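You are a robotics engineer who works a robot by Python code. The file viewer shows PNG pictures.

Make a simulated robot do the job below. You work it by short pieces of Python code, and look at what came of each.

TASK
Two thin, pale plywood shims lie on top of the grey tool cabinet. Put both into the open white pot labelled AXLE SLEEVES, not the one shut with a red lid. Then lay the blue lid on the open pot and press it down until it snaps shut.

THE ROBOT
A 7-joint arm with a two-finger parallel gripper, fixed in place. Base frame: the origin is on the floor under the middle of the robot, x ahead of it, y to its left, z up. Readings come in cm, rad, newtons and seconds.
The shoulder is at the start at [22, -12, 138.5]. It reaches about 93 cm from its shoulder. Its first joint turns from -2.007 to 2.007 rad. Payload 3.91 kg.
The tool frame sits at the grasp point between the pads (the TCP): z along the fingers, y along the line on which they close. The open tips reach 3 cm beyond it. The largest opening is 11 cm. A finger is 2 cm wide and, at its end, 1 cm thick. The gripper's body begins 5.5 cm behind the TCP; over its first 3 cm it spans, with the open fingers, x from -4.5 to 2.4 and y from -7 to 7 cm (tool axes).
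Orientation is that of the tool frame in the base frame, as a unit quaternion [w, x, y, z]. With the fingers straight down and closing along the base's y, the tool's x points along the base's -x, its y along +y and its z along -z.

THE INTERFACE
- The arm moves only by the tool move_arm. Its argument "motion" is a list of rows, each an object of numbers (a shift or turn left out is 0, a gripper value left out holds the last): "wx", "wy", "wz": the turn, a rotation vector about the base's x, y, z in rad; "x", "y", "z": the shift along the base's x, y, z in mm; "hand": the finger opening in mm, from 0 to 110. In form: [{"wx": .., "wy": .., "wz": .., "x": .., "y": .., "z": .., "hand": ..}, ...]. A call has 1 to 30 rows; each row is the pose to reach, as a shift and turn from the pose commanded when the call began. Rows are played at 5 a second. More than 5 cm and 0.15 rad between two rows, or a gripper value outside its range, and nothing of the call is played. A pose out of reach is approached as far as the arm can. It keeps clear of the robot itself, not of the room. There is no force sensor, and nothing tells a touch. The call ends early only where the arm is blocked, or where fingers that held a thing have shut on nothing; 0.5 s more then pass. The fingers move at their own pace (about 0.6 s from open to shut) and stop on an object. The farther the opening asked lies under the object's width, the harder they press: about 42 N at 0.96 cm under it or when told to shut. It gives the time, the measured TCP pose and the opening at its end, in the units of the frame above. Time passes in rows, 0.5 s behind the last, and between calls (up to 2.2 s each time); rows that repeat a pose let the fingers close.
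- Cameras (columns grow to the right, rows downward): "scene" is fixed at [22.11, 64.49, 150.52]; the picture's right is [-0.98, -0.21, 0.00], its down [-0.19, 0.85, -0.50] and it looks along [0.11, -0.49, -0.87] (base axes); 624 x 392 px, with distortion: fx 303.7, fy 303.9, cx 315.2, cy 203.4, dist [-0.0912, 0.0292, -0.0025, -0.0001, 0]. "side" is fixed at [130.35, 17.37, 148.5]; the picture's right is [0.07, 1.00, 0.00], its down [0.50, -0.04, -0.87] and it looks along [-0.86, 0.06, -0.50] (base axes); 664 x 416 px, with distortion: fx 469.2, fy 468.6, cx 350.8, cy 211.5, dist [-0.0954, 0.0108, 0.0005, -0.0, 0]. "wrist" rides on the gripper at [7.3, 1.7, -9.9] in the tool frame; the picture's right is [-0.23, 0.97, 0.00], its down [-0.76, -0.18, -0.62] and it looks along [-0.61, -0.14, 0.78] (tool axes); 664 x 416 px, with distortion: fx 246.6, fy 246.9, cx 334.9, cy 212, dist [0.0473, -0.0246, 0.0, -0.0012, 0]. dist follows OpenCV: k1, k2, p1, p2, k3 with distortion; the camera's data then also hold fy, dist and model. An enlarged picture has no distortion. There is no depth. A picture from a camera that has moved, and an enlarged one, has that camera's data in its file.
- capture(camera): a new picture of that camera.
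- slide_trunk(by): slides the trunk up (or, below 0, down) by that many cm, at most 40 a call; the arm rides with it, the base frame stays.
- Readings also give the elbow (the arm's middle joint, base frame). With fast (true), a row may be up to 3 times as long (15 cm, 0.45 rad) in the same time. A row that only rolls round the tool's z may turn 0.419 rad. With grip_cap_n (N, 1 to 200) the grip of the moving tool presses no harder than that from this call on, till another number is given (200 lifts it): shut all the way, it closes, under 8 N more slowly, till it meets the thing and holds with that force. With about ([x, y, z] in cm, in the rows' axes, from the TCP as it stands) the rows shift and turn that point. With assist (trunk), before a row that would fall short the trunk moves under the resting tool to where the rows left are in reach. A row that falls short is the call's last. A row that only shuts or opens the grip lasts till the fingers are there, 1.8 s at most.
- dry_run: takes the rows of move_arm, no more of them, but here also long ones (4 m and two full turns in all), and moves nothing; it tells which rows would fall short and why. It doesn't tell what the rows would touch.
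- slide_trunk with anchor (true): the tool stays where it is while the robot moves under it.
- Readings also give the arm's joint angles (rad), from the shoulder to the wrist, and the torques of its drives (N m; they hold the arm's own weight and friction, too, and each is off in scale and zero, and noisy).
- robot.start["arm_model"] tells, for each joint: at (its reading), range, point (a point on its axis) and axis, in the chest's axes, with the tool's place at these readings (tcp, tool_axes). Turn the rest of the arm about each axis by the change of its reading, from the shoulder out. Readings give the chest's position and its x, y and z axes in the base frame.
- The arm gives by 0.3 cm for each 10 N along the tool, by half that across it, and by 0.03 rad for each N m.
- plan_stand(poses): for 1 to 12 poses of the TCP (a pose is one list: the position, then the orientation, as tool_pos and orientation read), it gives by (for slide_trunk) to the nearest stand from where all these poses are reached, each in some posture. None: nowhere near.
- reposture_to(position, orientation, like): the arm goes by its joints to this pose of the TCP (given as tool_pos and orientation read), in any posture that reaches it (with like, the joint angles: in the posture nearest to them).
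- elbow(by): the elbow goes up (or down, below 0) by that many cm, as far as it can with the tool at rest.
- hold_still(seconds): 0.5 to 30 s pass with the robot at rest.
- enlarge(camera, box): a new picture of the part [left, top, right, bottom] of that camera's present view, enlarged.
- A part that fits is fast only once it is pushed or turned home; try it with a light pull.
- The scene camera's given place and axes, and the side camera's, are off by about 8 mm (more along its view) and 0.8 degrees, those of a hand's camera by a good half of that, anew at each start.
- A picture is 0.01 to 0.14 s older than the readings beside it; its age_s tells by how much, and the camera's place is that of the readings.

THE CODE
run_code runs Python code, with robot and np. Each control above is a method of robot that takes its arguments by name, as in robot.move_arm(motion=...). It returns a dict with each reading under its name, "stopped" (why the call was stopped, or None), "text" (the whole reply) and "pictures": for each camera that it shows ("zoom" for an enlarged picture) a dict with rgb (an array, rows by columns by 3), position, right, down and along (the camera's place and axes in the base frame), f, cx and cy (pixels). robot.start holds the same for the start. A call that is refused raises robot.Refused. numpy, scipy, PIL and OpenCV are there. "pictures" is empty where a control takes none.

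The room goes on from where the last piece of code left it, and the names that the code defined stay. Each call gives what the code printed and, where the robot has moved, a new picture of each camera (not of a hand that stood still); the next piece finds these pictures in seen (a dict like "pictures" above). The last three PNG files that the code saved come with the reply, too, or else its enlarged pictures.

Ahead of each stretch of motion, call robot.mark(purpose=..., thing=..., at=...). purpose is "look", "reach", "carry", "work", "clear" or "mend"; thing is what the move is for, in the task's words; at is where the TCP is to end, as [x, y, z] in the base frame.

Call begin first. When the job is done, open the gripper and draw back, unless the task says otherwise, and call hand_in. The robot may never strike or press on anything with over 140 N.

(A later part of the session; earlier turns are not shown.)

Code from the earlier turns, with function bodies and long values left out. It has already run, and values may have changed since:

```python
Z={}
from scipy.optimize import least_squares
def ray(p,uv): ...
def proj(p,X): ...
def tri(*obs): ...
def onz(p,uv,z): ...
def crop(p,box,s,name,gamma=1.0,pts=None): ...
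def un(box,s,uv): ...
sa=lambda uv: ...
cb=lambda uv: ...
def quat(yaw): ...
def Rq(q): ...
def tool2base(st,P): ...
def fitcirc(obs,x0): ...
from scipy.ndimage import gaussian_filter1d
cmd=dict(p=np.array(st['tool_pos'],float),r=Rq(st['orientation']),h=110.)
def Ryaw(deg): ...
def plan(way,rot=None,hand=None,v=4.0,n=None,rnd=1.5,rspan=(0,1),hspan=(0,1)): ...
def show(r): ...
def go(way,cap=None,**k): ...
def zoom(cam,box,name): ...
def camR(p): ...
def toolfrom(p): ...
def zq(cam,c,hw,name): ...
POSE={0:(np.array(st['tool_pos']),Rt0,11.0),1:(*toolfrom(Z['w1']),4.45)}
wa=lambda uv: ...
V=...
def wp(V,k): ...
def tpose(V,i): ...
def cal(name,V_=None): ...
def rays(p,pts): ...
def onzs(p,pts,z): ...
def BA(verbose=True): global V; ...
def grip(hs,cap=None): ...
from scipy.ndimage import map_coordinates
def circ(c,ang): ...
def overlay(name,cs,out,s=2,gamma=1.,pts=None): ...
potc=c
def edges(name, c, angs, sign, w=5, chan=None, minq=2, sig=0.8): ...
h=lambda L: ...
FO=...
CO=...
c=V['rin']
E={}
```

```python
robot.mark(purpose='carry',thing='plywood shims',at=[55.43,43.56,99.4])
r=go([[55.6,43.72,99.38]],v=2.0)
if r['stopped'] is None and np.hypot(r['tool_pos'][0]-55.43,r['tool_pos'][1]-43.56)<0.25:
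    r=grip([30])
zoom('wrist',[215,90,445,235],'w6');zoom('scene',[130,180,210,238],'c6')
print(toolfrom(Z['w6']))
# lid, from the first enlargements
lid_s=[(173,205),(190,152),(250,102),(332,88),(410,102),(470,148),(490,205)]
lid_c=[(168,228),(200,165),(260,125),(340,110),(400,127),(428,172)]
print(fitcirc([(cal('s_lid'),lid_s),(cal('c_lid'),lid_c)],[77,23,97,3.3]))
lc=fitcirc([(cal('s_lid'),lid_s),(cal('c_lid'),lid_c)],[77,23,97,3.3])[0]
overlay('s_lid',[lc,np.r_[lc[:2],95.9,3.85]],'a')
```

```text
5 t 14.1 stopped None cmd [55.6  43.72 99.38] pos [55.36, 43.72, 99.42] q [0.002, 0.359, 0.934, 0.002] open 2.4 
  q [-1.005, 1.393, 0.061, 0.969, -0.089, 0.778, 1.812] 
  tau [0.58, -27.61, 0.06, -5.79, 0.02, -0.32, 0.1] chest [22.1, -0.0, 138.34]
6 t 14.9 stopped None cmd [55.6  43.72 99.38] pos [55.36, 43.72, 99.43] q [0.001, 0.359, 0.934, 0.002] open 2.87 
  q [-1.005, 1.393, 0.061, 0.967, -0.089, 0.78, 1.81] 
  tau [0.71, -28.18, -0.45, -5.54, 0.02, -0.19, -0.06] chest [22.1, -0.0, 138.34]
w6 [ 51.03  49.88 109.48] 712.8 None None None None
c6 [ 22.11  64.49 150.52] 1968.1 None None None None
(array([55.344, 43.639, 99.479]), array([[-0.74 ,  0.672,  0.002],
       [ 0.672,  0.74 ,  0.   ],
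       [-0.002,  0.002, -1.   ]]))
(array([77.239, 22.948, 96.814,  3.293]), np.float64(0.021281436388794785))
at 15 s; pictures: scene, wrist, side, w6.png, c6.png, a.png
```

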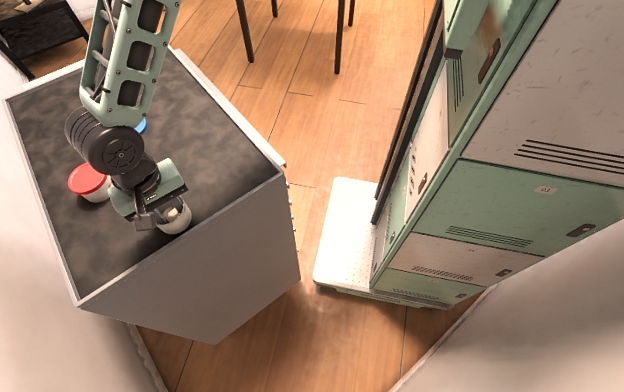

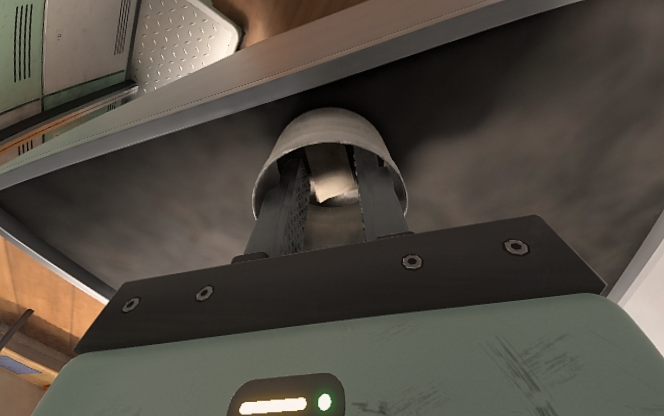

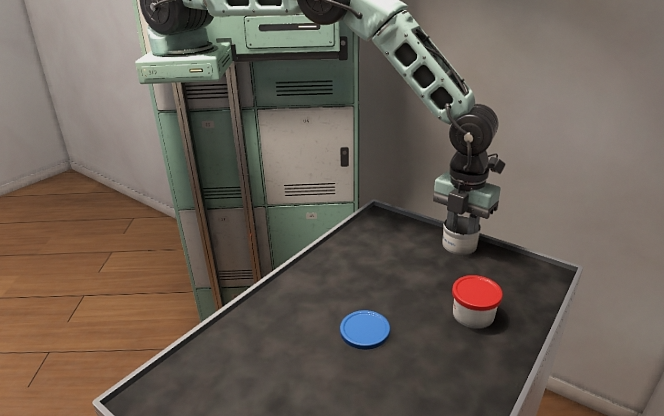

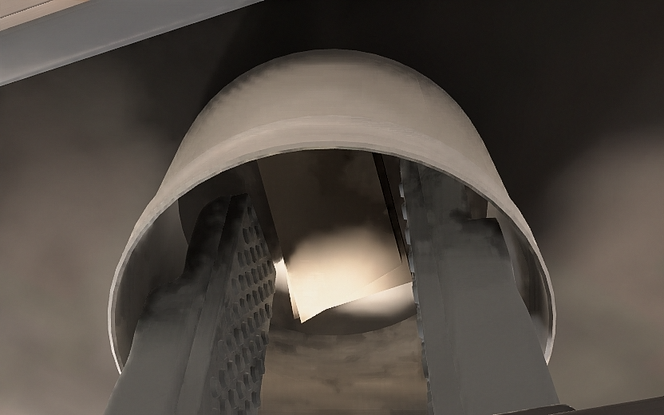

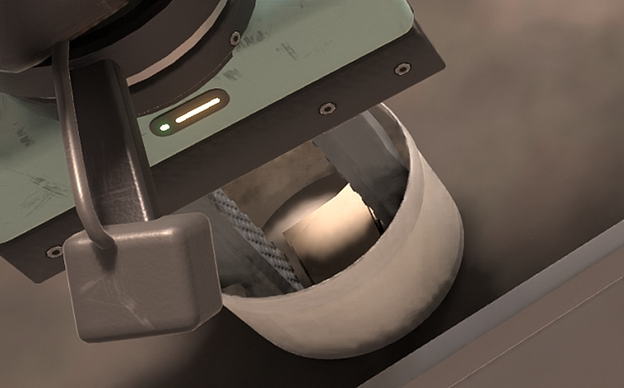

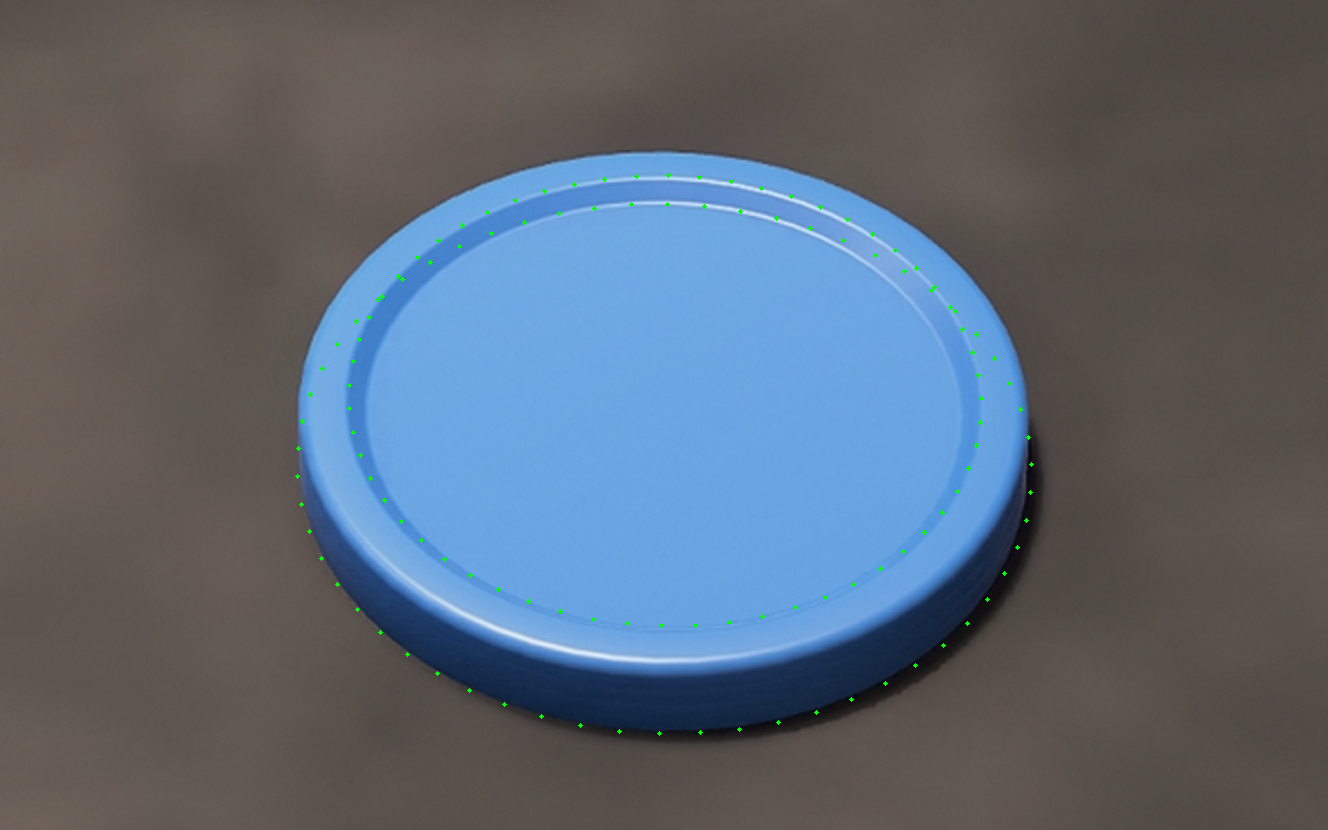

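```python
POSE[6]=(*toolfrom(Z['w6']),2.9)
robot.mark(purpose='clear',thing='plywood shims',at=[55.4,43.6,105])
r=go([[55.6,43.72,105]],v=2.6)
robot.mark(purpose='reach',thing='blue lid',at=[77.24,22.95,99.05])
r=go([[59,40.5,107],[77.44,23.1,106],[77.44,23.1,99.05]],hand=96,v=4.2,rnd=1.8,hspan=(0.1,0.65))
zoom('wrist',[205,70,465,232],'w8');zoom('side',[318,298,412,358],'s8');zoom('scene',[96,104,166,148],'c8')
print(toolfrom(Z['w8']))
```

```text
7 t 15.9 stopped None cmd [ 55.6   43.72 105.  ] pos [55.37, 43.83, 105.23] q [0.002, 0.358, 0.934, 0.002] open 2.87 
  q [-0.99, 1.271, 0.089, 1.054, -0.12, 0.817, 1.831] 
  tau [1.89, -27.14, -0.25, -4.53, 0.15, -0.19, 0.07] chest [22.1, -0.0, 138.34]
8 t 18.8 stopped None cmd [77.44 23.1  99.05] pos [77.66, 22.93, 100.33] q [0.003, 0.358, 0.934, 0.004] open 3.49 
  q [-0.522, 1.403, 0.094, 0.92, -0.127, 0.815, 1.356] 
  tau [2.27, -13.59, -1.78, -1.73, -0.38, -0.97, 0.02] chest [22.03, -0.04, 138.38]
w8 [ 73.37  29.14 110.45] 637.1 None None None None
s8 [130.35  17.37 148.5 ] 3172.8 None None None None
c8 [ 22.11  64.49 150.52] 2449.5 None None None None
(array([ 77.722,  22.992, 100.408]), array([[-0.742,  0.67 ,  0.004],
       [ 0.67 ,  0.742,  0.008],
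       [ 0.002,  0.009, -1.   ]]))
at 20 s; pictures: scene, wrist, side, w8.png, s8.png, c8.png
```

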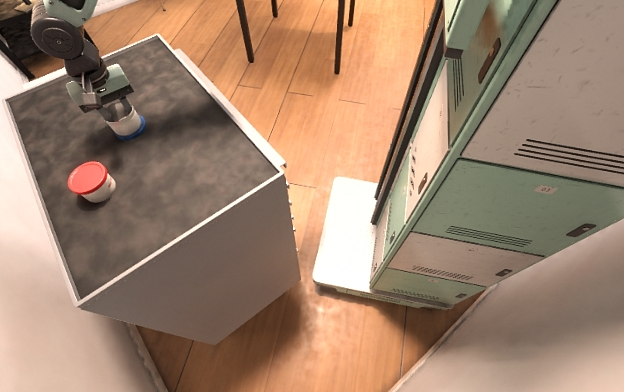

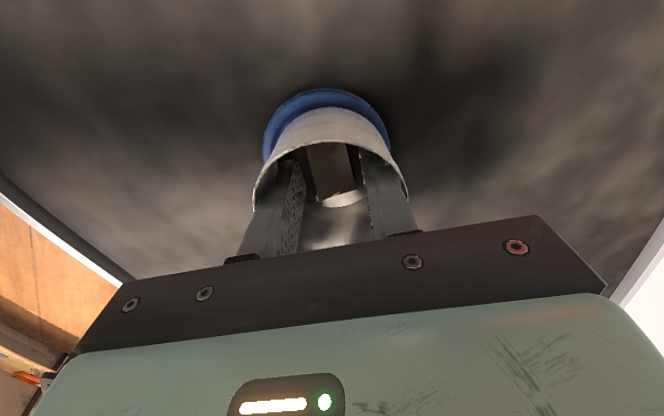

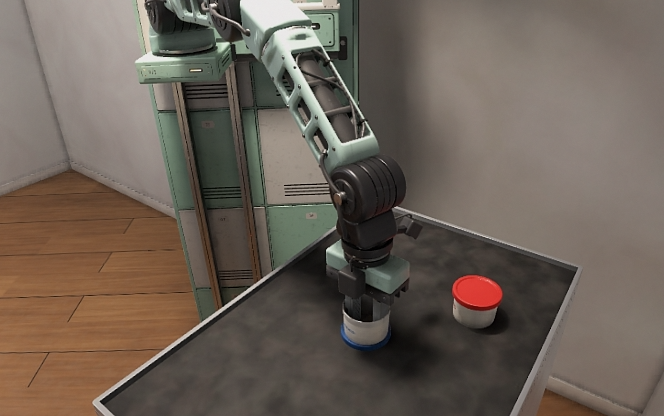

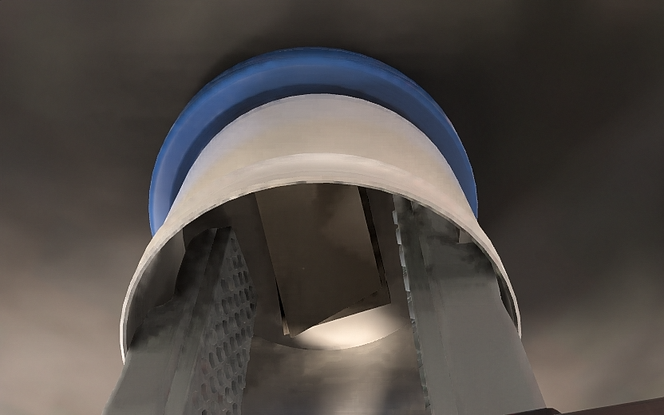

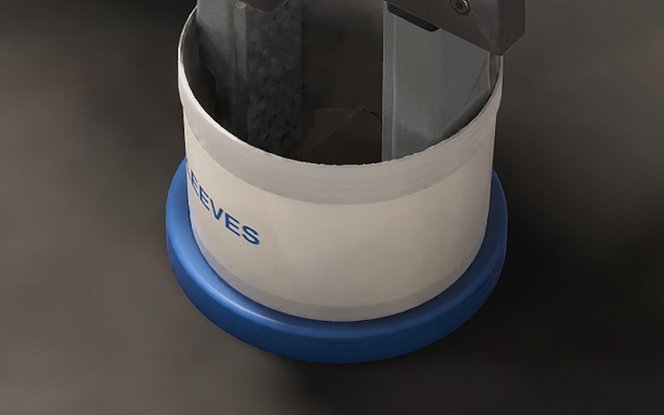

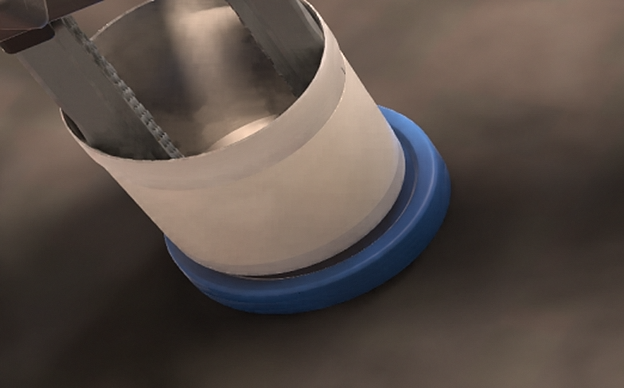

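```python
POSE[8]=(*toolfrom(Z['w8']),3.49)
def fit1(name,pts,r,x0):
    p=cal(name)
    def res(x):
        P=onzs(p,pts,x[2]);return np.hypot(P[:,0]-x[0],P[:,1]-x[1])-r
    s=least_squares(res,x0,loss='soft_l1',f_scale=.02);return s.x,np.std(s.fun)
i6=[(114,320),(122,282),(150,228),(200,186),(260,159),(330,148),(400,157),(460,182),(510,224),(541,278),(552,325)]
i8=[(125,335),(135,292),(165,245),(215,207),(265,189),(320,183),(380,191),(440,214),(485,252),(510,295),(517,325)]
for n,pp,i in(('w6',i6,6),('w8',i8,8)):
    t,Rt,o=tpose(V,i);c,sd=fit1(n,pp,3.396,t+[0,0,1.1]);print(n,c,sd,'in tool',Rt.T@(c-t))
    overlay(n,[np.r_[c,3.396]],'o_'+n,gamma=.55)
overlay('s8',[lc,np.r_[lc[:2],95.9,3.8]],'o_s8',gamma=.6)
```

```text
w6 [ 55.443  43.594 100.693] 0.01847216705856833 in tool [-0.106  0.035 -1.213]
w8 [ 77.813  22.996 101.703] 0.0076938076364404025 in tool [-0.062  0.075 -1.294]
at 20 s; pictures: o_w6.png, o_w8.png, o_s8.png
```

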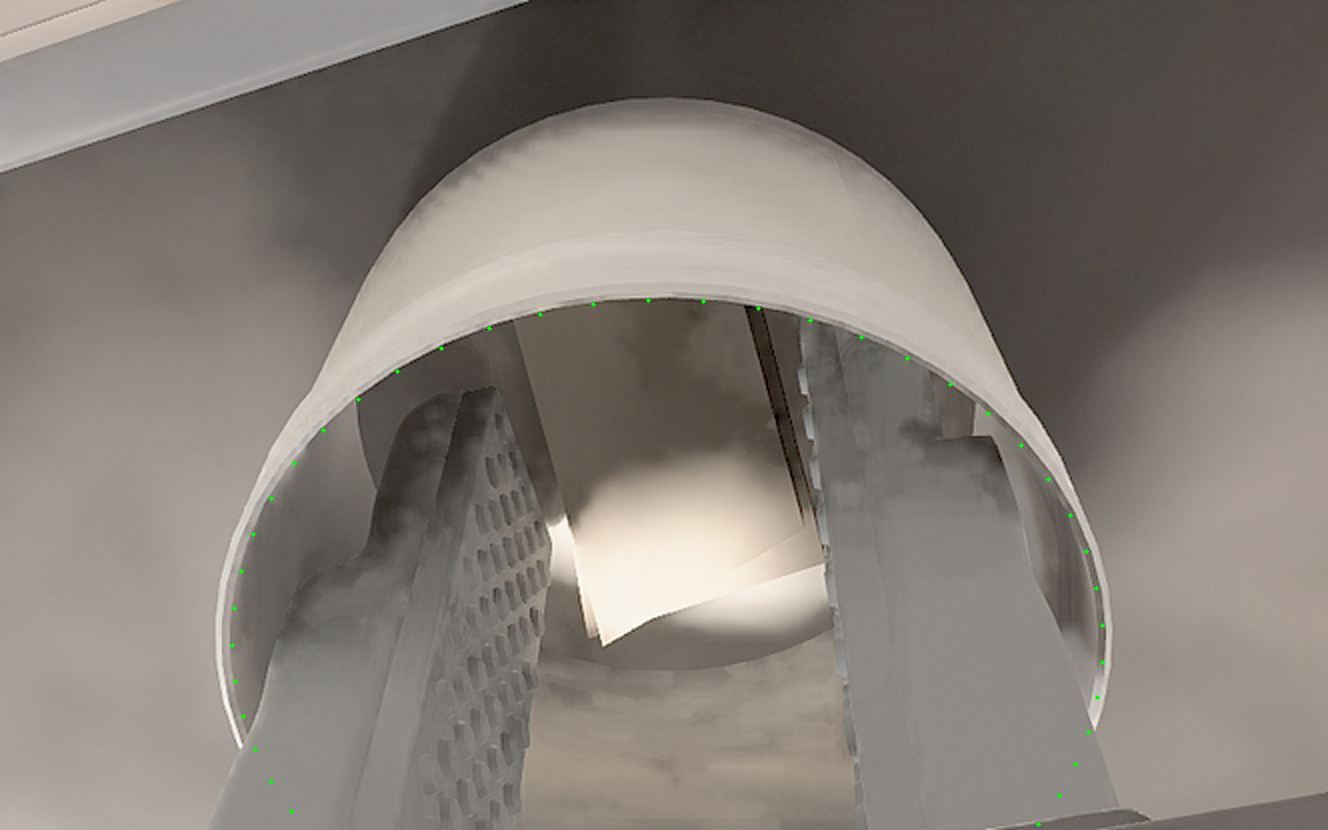

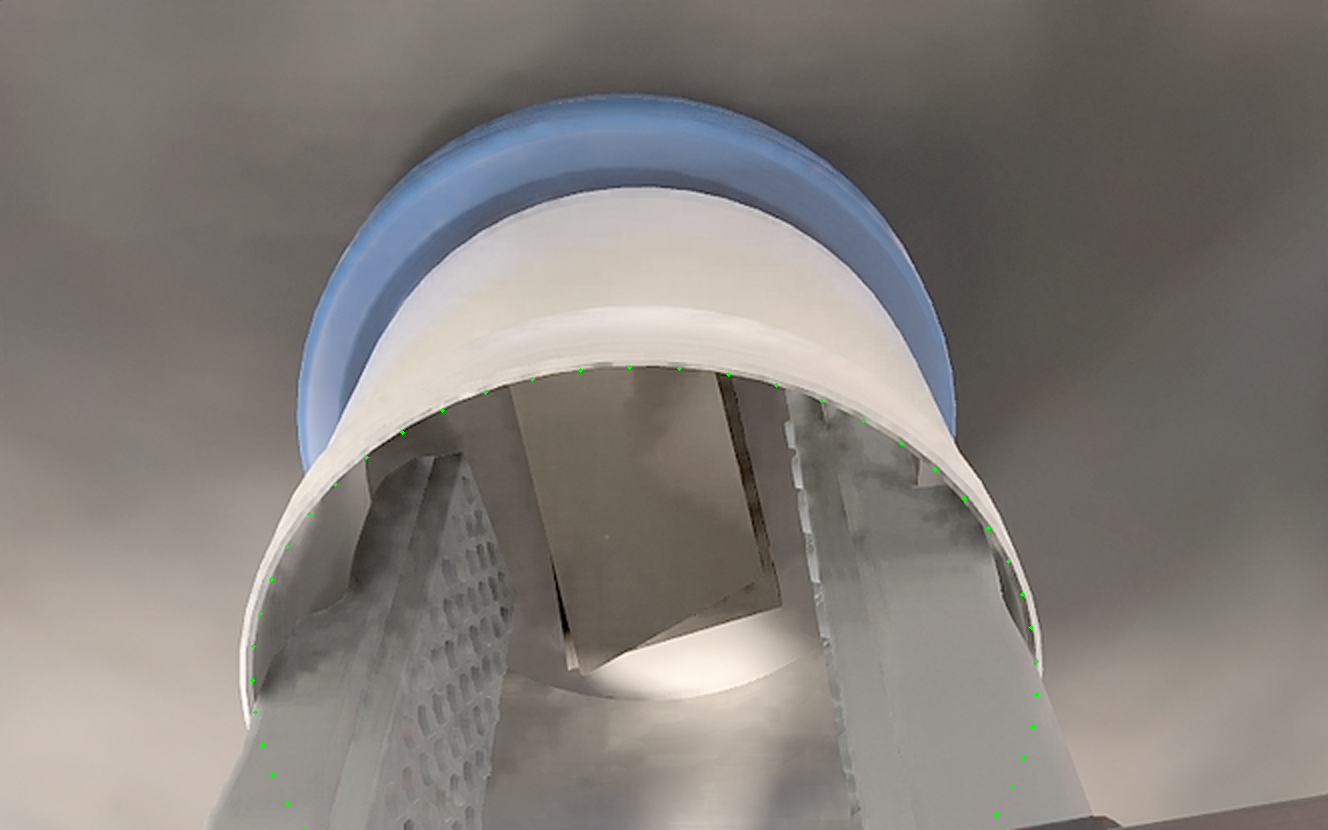

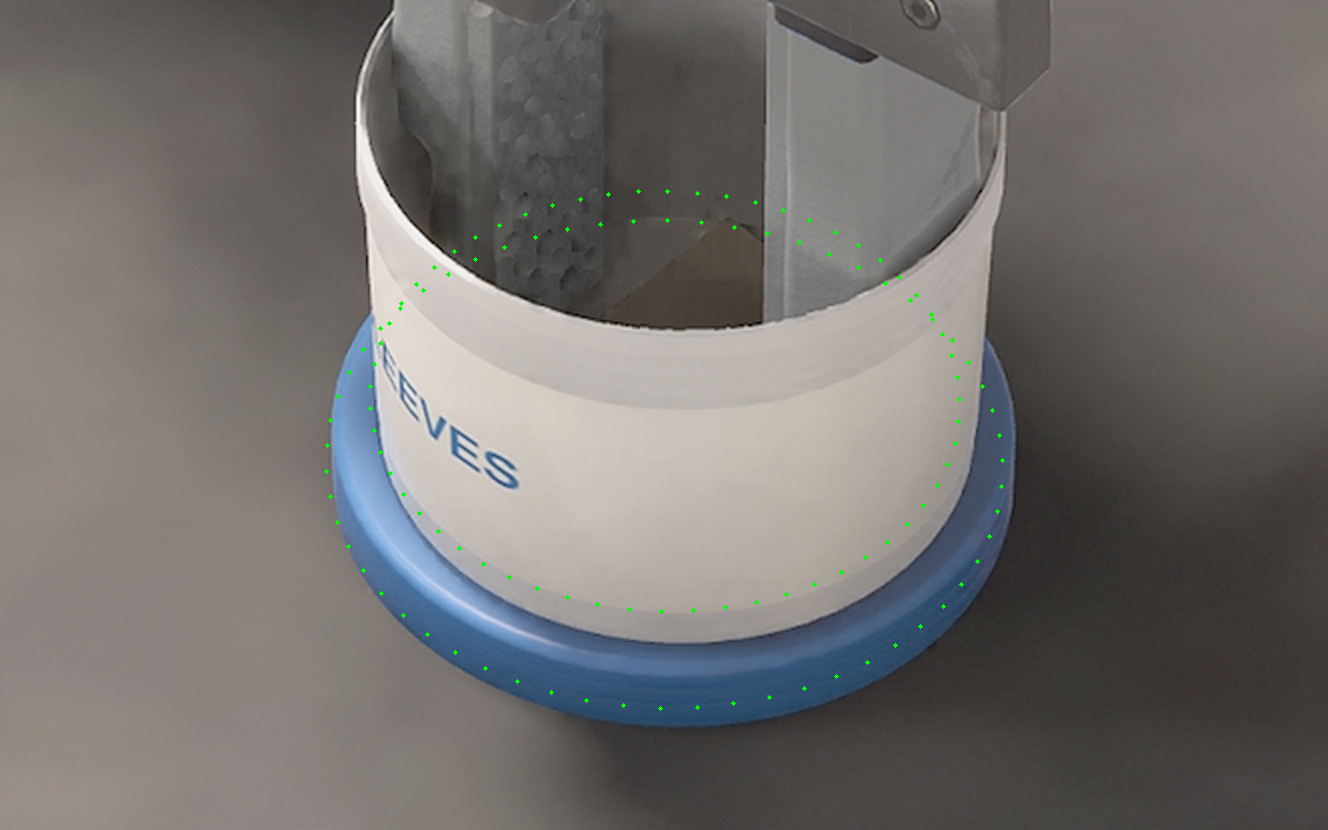

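```python
robot.mark(purpose='mend',thing='open white pot',at=[55.4,43.6,99.33])
r=go([[77.6,23.0,104.5],[55.6,43.7,104],[55.6,43.7,100.6]],v=3.6,rnd=1.3,hand=45,hspan=(0,0.2))
zoom('wrist',[205,70,465,232],'w9');zoom('side',[420,200,505,262],'s9')
POSE[9]=(*toolfrom(Z['w9']),3.49)
```

```text
9 t 24.0 stopped None cmd [ 55.6  43.7 100.6] pos [55.47, 43.75, 100.81] q [-0.001, 0.358, 0.934, -0.002] open 3.5 
  q [-1.0, 1.377, 0.065, 0.967, -0.089, 0.803, 1.806] 
  tau [0.79, -28.45, -0.78, -4.58, -0.05, -0.21, 0.09] chest [22.3, -0.02, 138.39]
w9 [ 51.23  49.96 110.66] 637.1 None None None None
s9 [130.35  17.37 148.5 ] 3103.1 None None None None
at 25 s; pictures: scene, wrist, side, w9.png, s9.png
```

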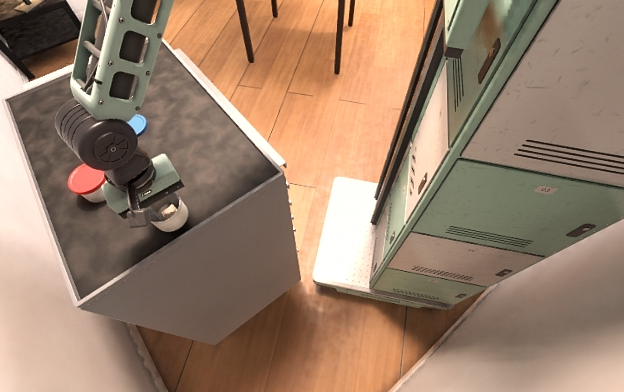

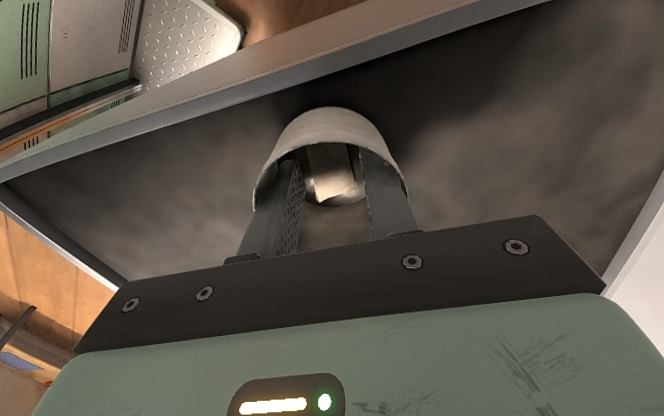

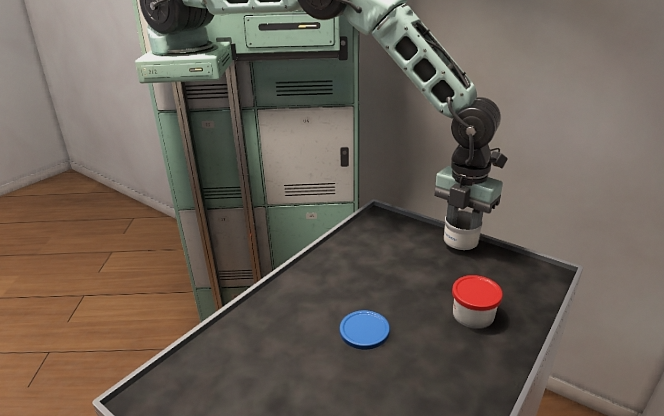

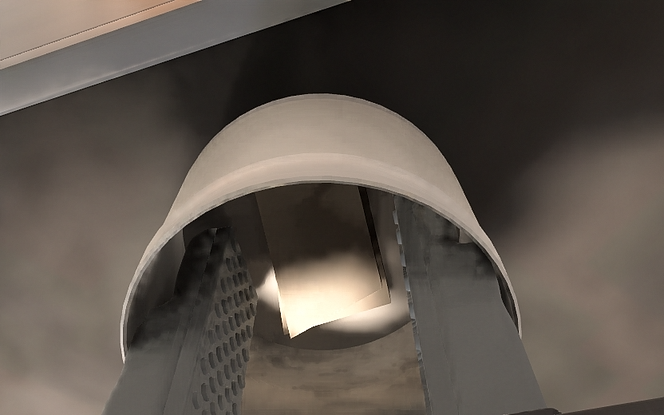

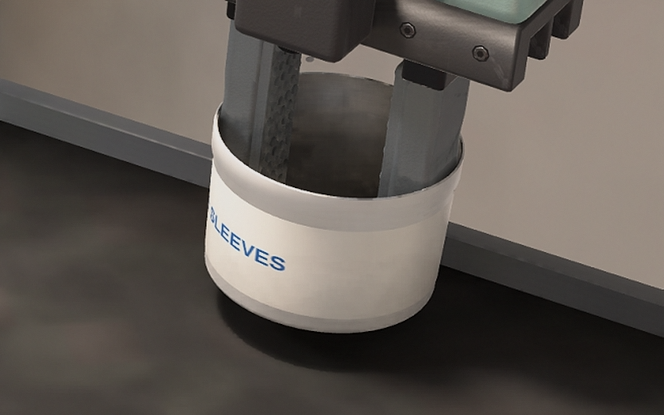

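```python
print(POSE[9][0])
robot.mark(purpose='mend',thing='open white pot',at=[55.4,43.6,99.3])
r=go([[55.57,43.65,99.22]],v=0.7)
r=grip([26])
zoom('wrist',[205,70,465,232],'w11')
robot.mark(purpose='clear',thing='open white pot',at=[55.4,43.6,101.3])
r=go([[55.57,43.65,101.2]],v=0.9)
zoom('wrist',[205,70,465,232],'w12');zoom('side',[420,200,505,262],'s12')
```

```text
[ 55.516  43.693 100.664]
10 t 26.6 stopped None cmd [55.57 43.65 99.22] pos [55.6, 43.73, 99.63] q [0.001, 0.357, 0.934, 0.001] open 3.5 
  q [-1.002, 1.403, 0.063, 0.953, -0.087, 0.785, 1.806] 
  tau [1.44, -24.91, -0.97, -4.62, -0.11, -0.08, 0.16] chest [22.28, -0.04, 138.4]
11 t 27.5 stopped None cmd [55.57 43.65 99.22] pos [55.47, 43.66, 99.47] q [0.002, 0.357, 0.934, 0.002] open 2.56 
  q [-1.004, 1.4, 0.061, 0.962, -0.089, 0.777, 1.806] 
  tau [1.0, -25.65, -0.6, -4.27, -0.01, -0.07, 0.08] chest [22.29, -0.03, 138.39]
w11 [ 51.06  49.93 109.31] 637.1 None None None None
12 t 28.6 stopped None cmd [ 55.57  43.65 101.2 ] pos [55.4, 43.44, 101.47] q [0.001, 0.357, 0.934, 0.001] open 2.57 
  q [-1.002, 1.351, 0.061, 1.007, -0.086, 0.782, 1.806] 
  tau [0.68, -27.22, 0.07, -4.83, -0.03, -0.22, 0.03] chest [22.29, -0.03, 138.38]
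w12 [ 51.01  49.73 111.33] 637.1 None None None None
s12 [130.35  17.37 148.5 ] 3103.1 None None None None
at 29 s; pictures: scene, wrist, side, w11.png, w12.png, s12.png
```

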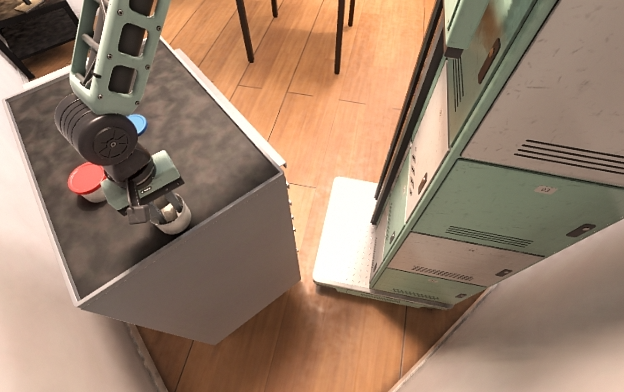

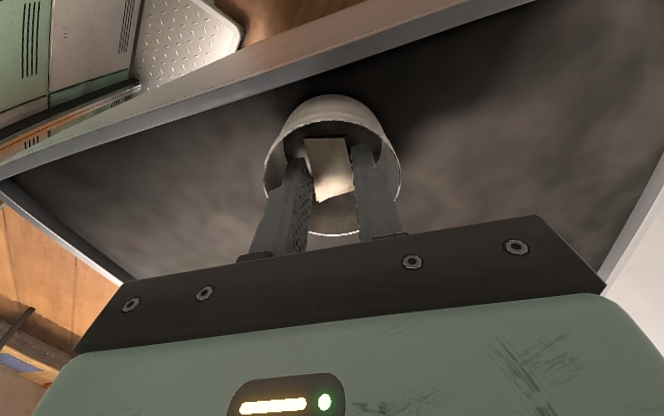

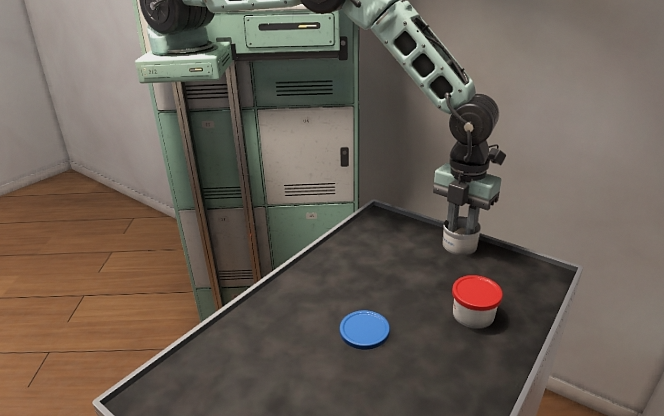

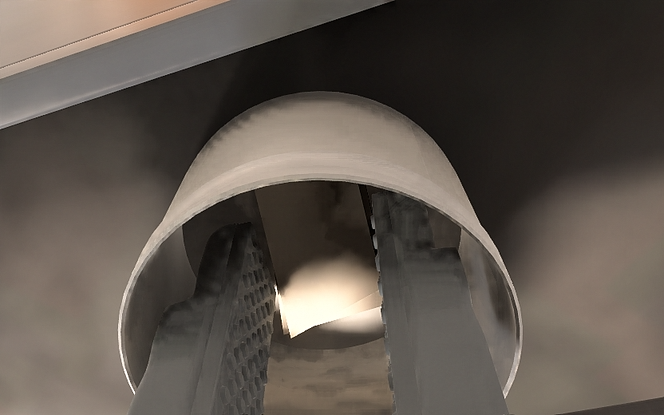

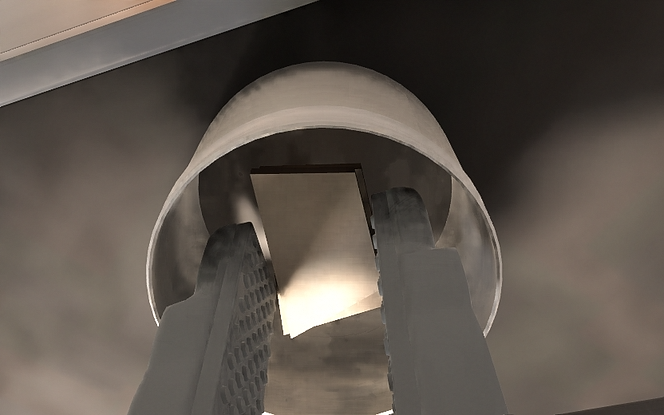

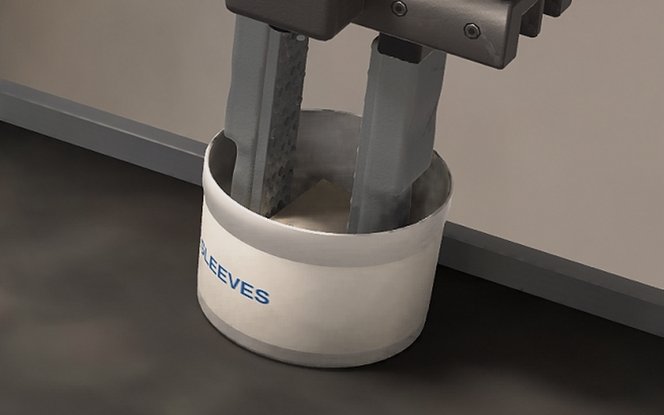

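```python
robot.mark(purpose='mend',thing='plywood shims',at=[55.4,43.6,100.15])
r=go([[55.6,43.7,99.97]],v=0.7)
r=grip([31])
zoom('wrist',[205,70,465,232],'w14');zoom('side',[420,200,505,262],'s14')
print(toolfrom(Z['w14']))
crop(Z['w14'],(100,50,560,415),2.5,'a',0.6)
```

```text
13 t 29.5 stopped None cmd [55.6  43.7  99.97] pos [55.67, 43.68, 100.07] q [0.001, 0.357, 0.934, 0.0] open 2.57 
  q [-1.002, 1.386, 0.059, 0.97, -0.084, 0.785, 1.803] 
  tau [2.11, -27.54, -0.05, -4.8, 0.15, -0.09, 0.05] chest [22.29, -0.03, 138.39]
14 t 30.4 stopped None cmd [55.6  43.7  99.97] pos [55.66, 43.68, 100.06] q [-0.001, 0.358, 0.934, 0.0] open 3.02 
  q [-1.002, 1.386, 0.061, 0.969, -0.082, 0.789, 1.803] 
  tau [0.45, -27.8, -1.02, -5.05, -0.05, -0.3, 0.08] chest [22.29, -0.03, 138.39]
w14 [ 51.2   49.84 110.11] 637.1 None None None None
s14 [130.35  17.37 148.5 ] 3103.1 None None None None
(array([ 55.503,  43.594, 100.108]), array([[-0.742,  0.67 , -0.001],
       [ 0.67 ,  0.742, -0.002],
       [-0.001, -0.002, -1.   ]]))
at 30 s; pictures: scene, wrist, side, w14.png, s14.png, a.png
```

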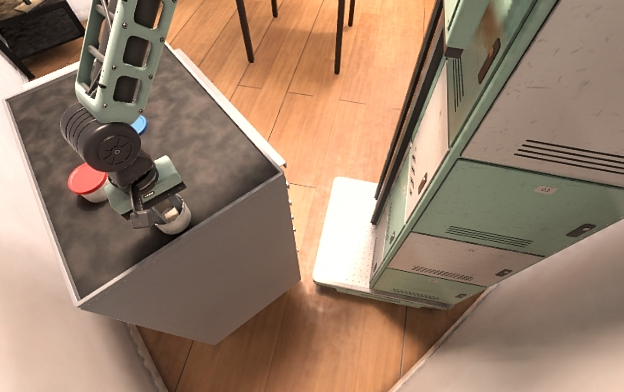

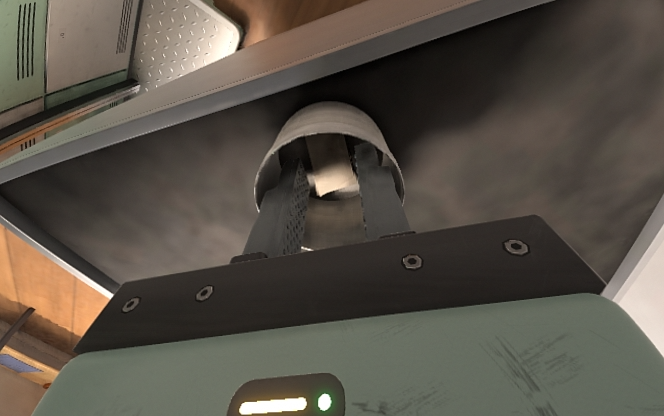

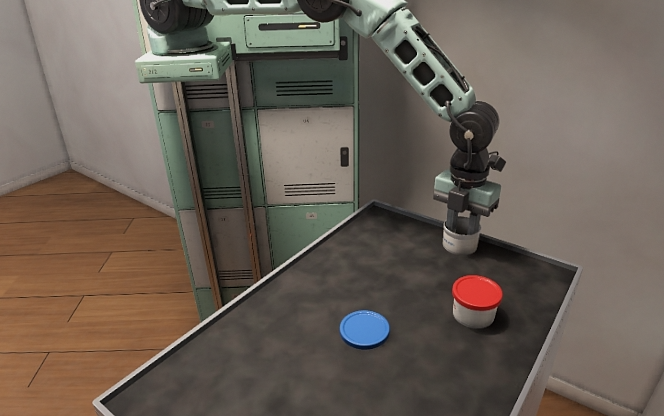

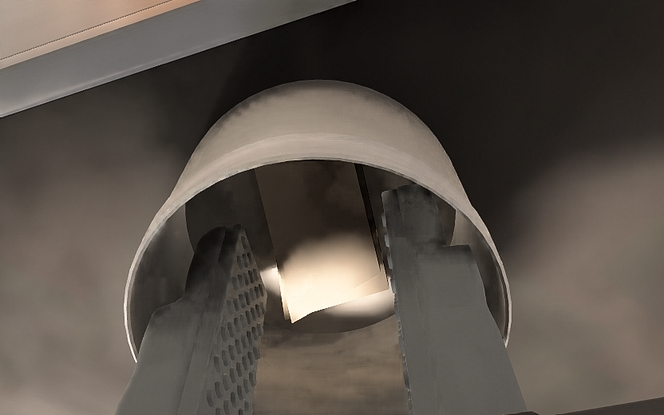

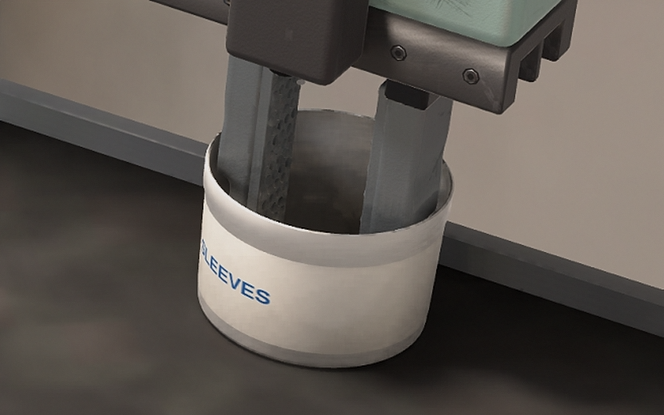

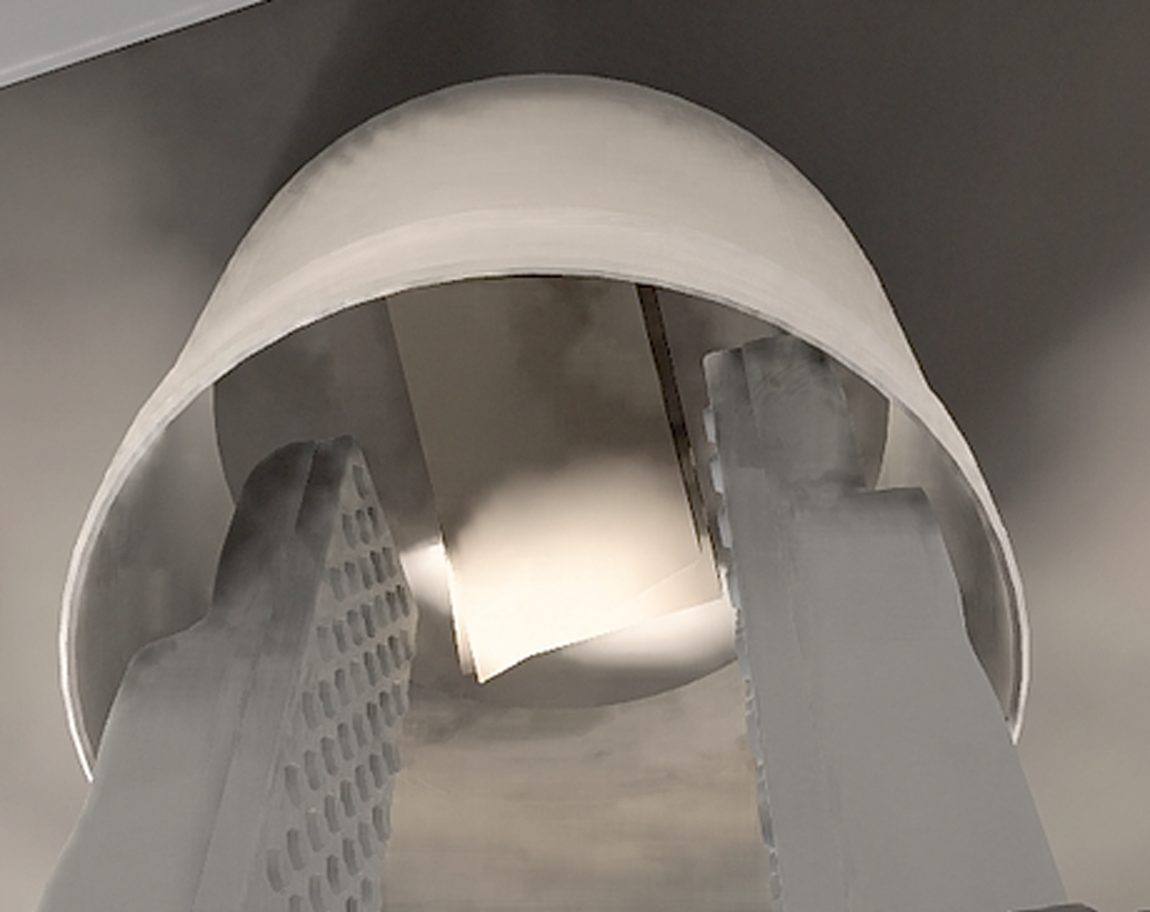

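```python
robot.mark(purpose='clear',thing='open white pot',at=[55.5,43.6,105.2])
rows,new=plan([[55.6,43.7,105.1]],v=2.0)
r=robot.move_arm(motion=[dict(hand=25.)]+rows);cmd.update(new);cmd['h']=25.;show(r)
zoom('wrist',[225,70,435,201],'w15');zoom('side',[420,192,505,258],'s15');zoom('side',[325,300,405,356],'s15l')
POSE[15]=(*toolfrom(Z['w15']),r['opening'])
```

```text
15 t 32.3 stopped None cmd [ 55.6  43.7 105.1] pos [55.34, 43.5, 105.19] q [-0.001, 0.358, 0.934, 0.0] open 2.5 
  q [-0.988, 1.269, 0.089, 1.059, -0.113, 0.817, 1.824] 
  tau [0.74, -26.97, -0.66, -4.94, 0.03, -0.12, 0.13] chest [22.16, 0.08, 138.37]
w15 [ 51.06  49.89 115.17] 786.0 None None None None
s15 [130.35  17.37 148.5 ] 2915.2 None None None None
s15l [130.35  17.37 148.5 ] 3401.9 None None None None
at 32 s; pictures: scene, wrist, side, w15.png, s15.png, s15l.png
```

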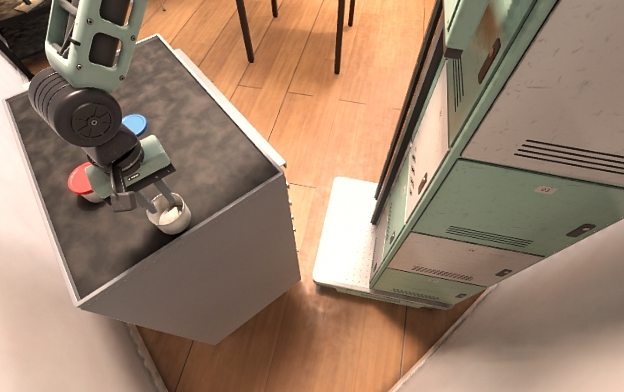

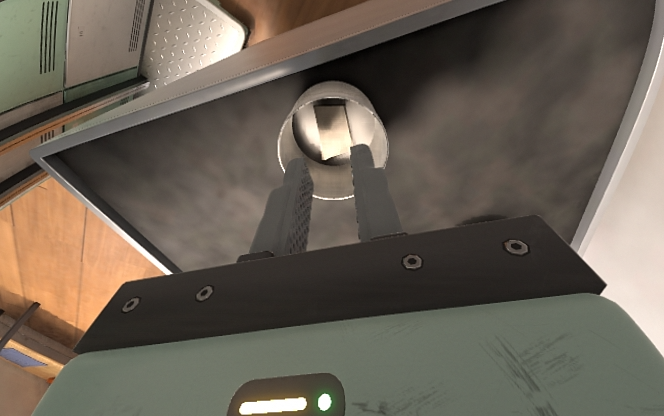

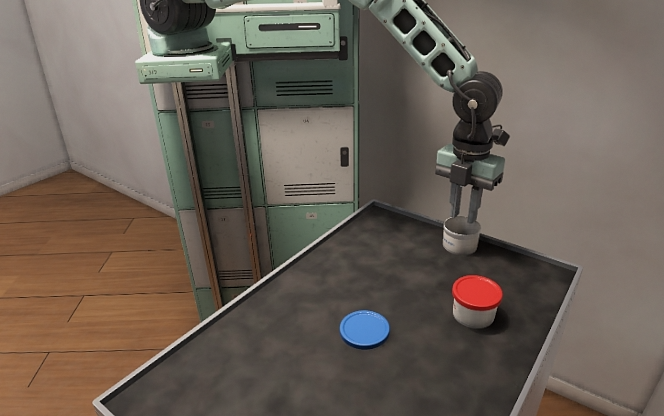

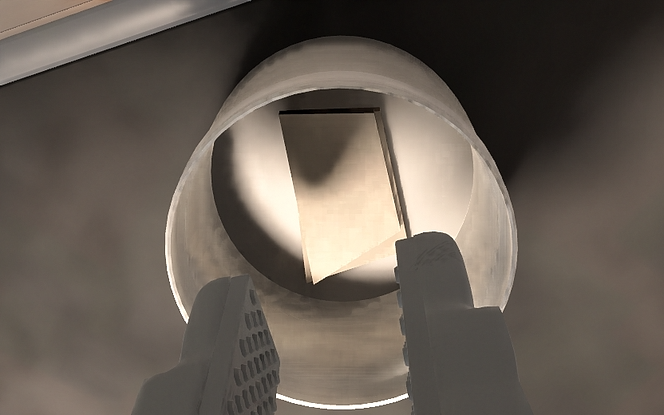

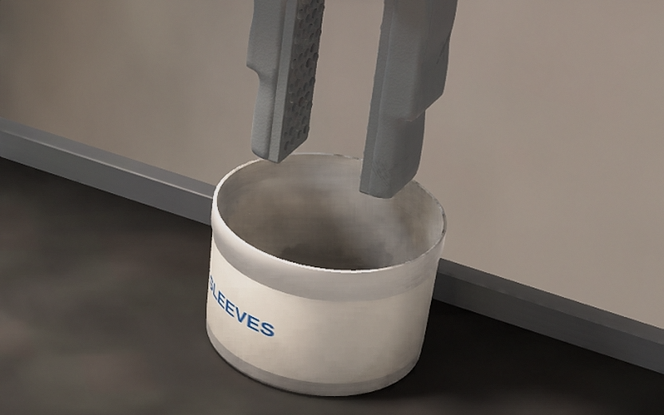

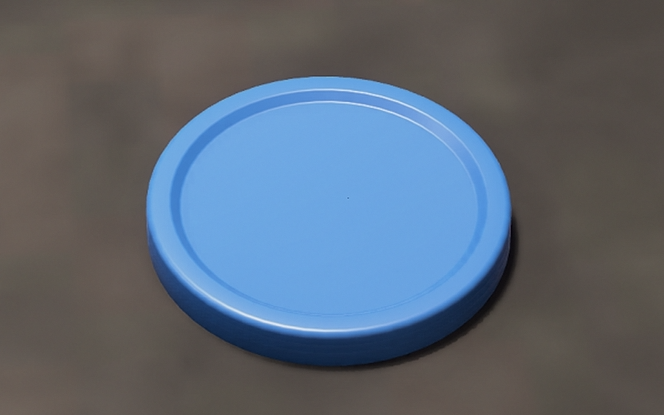

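```python
robot.mark(purpose='reach',thing='blue lid',at=[77.24,22.9,99.08])
r=go([[59,40.5,106.3],[77.38,23.02,105],[77.38,23.02,99.0]],hand=95,v=3.8,rnd=1.8,hspan=(0.03,0.55))
```

```text
16 t 35.1 stopped None cmd [77.38 23.02 99.  ] pos [77.09, 22.91, 98.97] q [-0.002, 0.358, 0.934, 0.001] open 9.49 
  q [-0.524, 1.417, 0.093, 0.93, -0.126, 0.798, 1.358] 
  tau [0.9, -26.4, -0.61, -3.96, -0.12, -0.28, 0.2] chest [22.2, 0.03, 138.37]
at 35 s; pictures: scene, wrist, side
```

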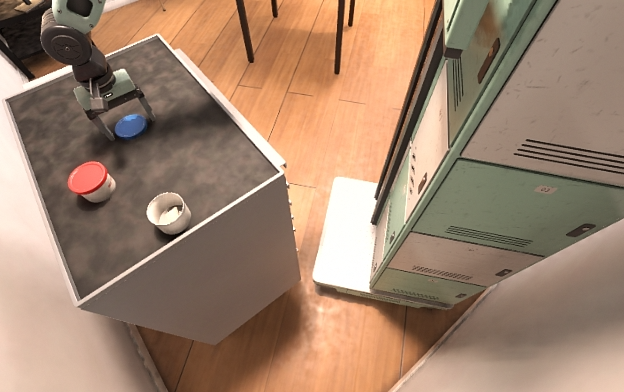

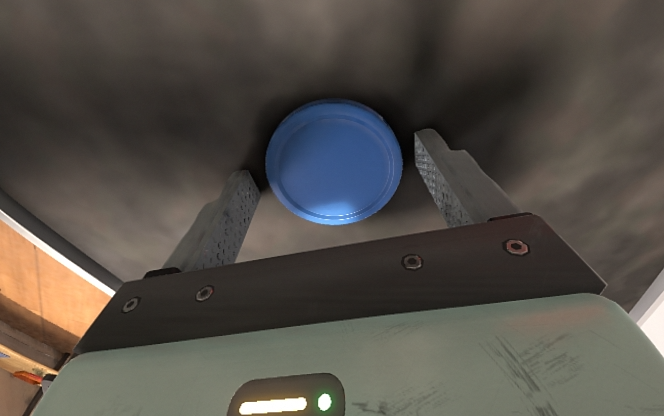

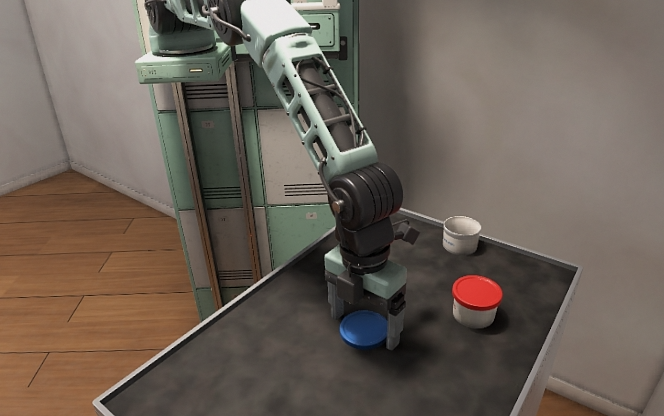

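```python
zoom('side',[425,210,500,260],'s16p');zoom('scene',[130,185,210,240],'c16p')
zoom('wrist',[205,80,465,242],'w16');zoom('side',[318,298,412,358],'s16');zoom('scene',[96,104,166,148],'c16')
POSE[16]=(*toolfrom(Z['w16']),r['opening']);print(POSE[16])
lc=np.array([77.24,22.89,96.81,3.293])
for n in('w16','s16','c16'): overlay(n,[lc],'o_'+n,gamma=.8)
```

```text
s16p [130.35  17.37 148.5 ] 3846.4 None None None None
c16p [ 22.11  64.49 150.52] 2075.8 None None None None
w16 [ 72.89  29.15 108.88] 637.1 None None None None
s16 [130.35  17.37 148.5 ] 3172.8 None None None None
c16 [ 22.11  64.49 150.52] 2449.5 None None None None
(array([77.186, 22.937, 98.854]), array([[-0.742,  0.671, -0.001],
       [ 0.671,  0.742,  0.002],
       [ 0.002,  0.001, -1.   ]]), 9.49)
at 35 s; pictures: o_w16.png, o_s16.png, o_c16.png
```

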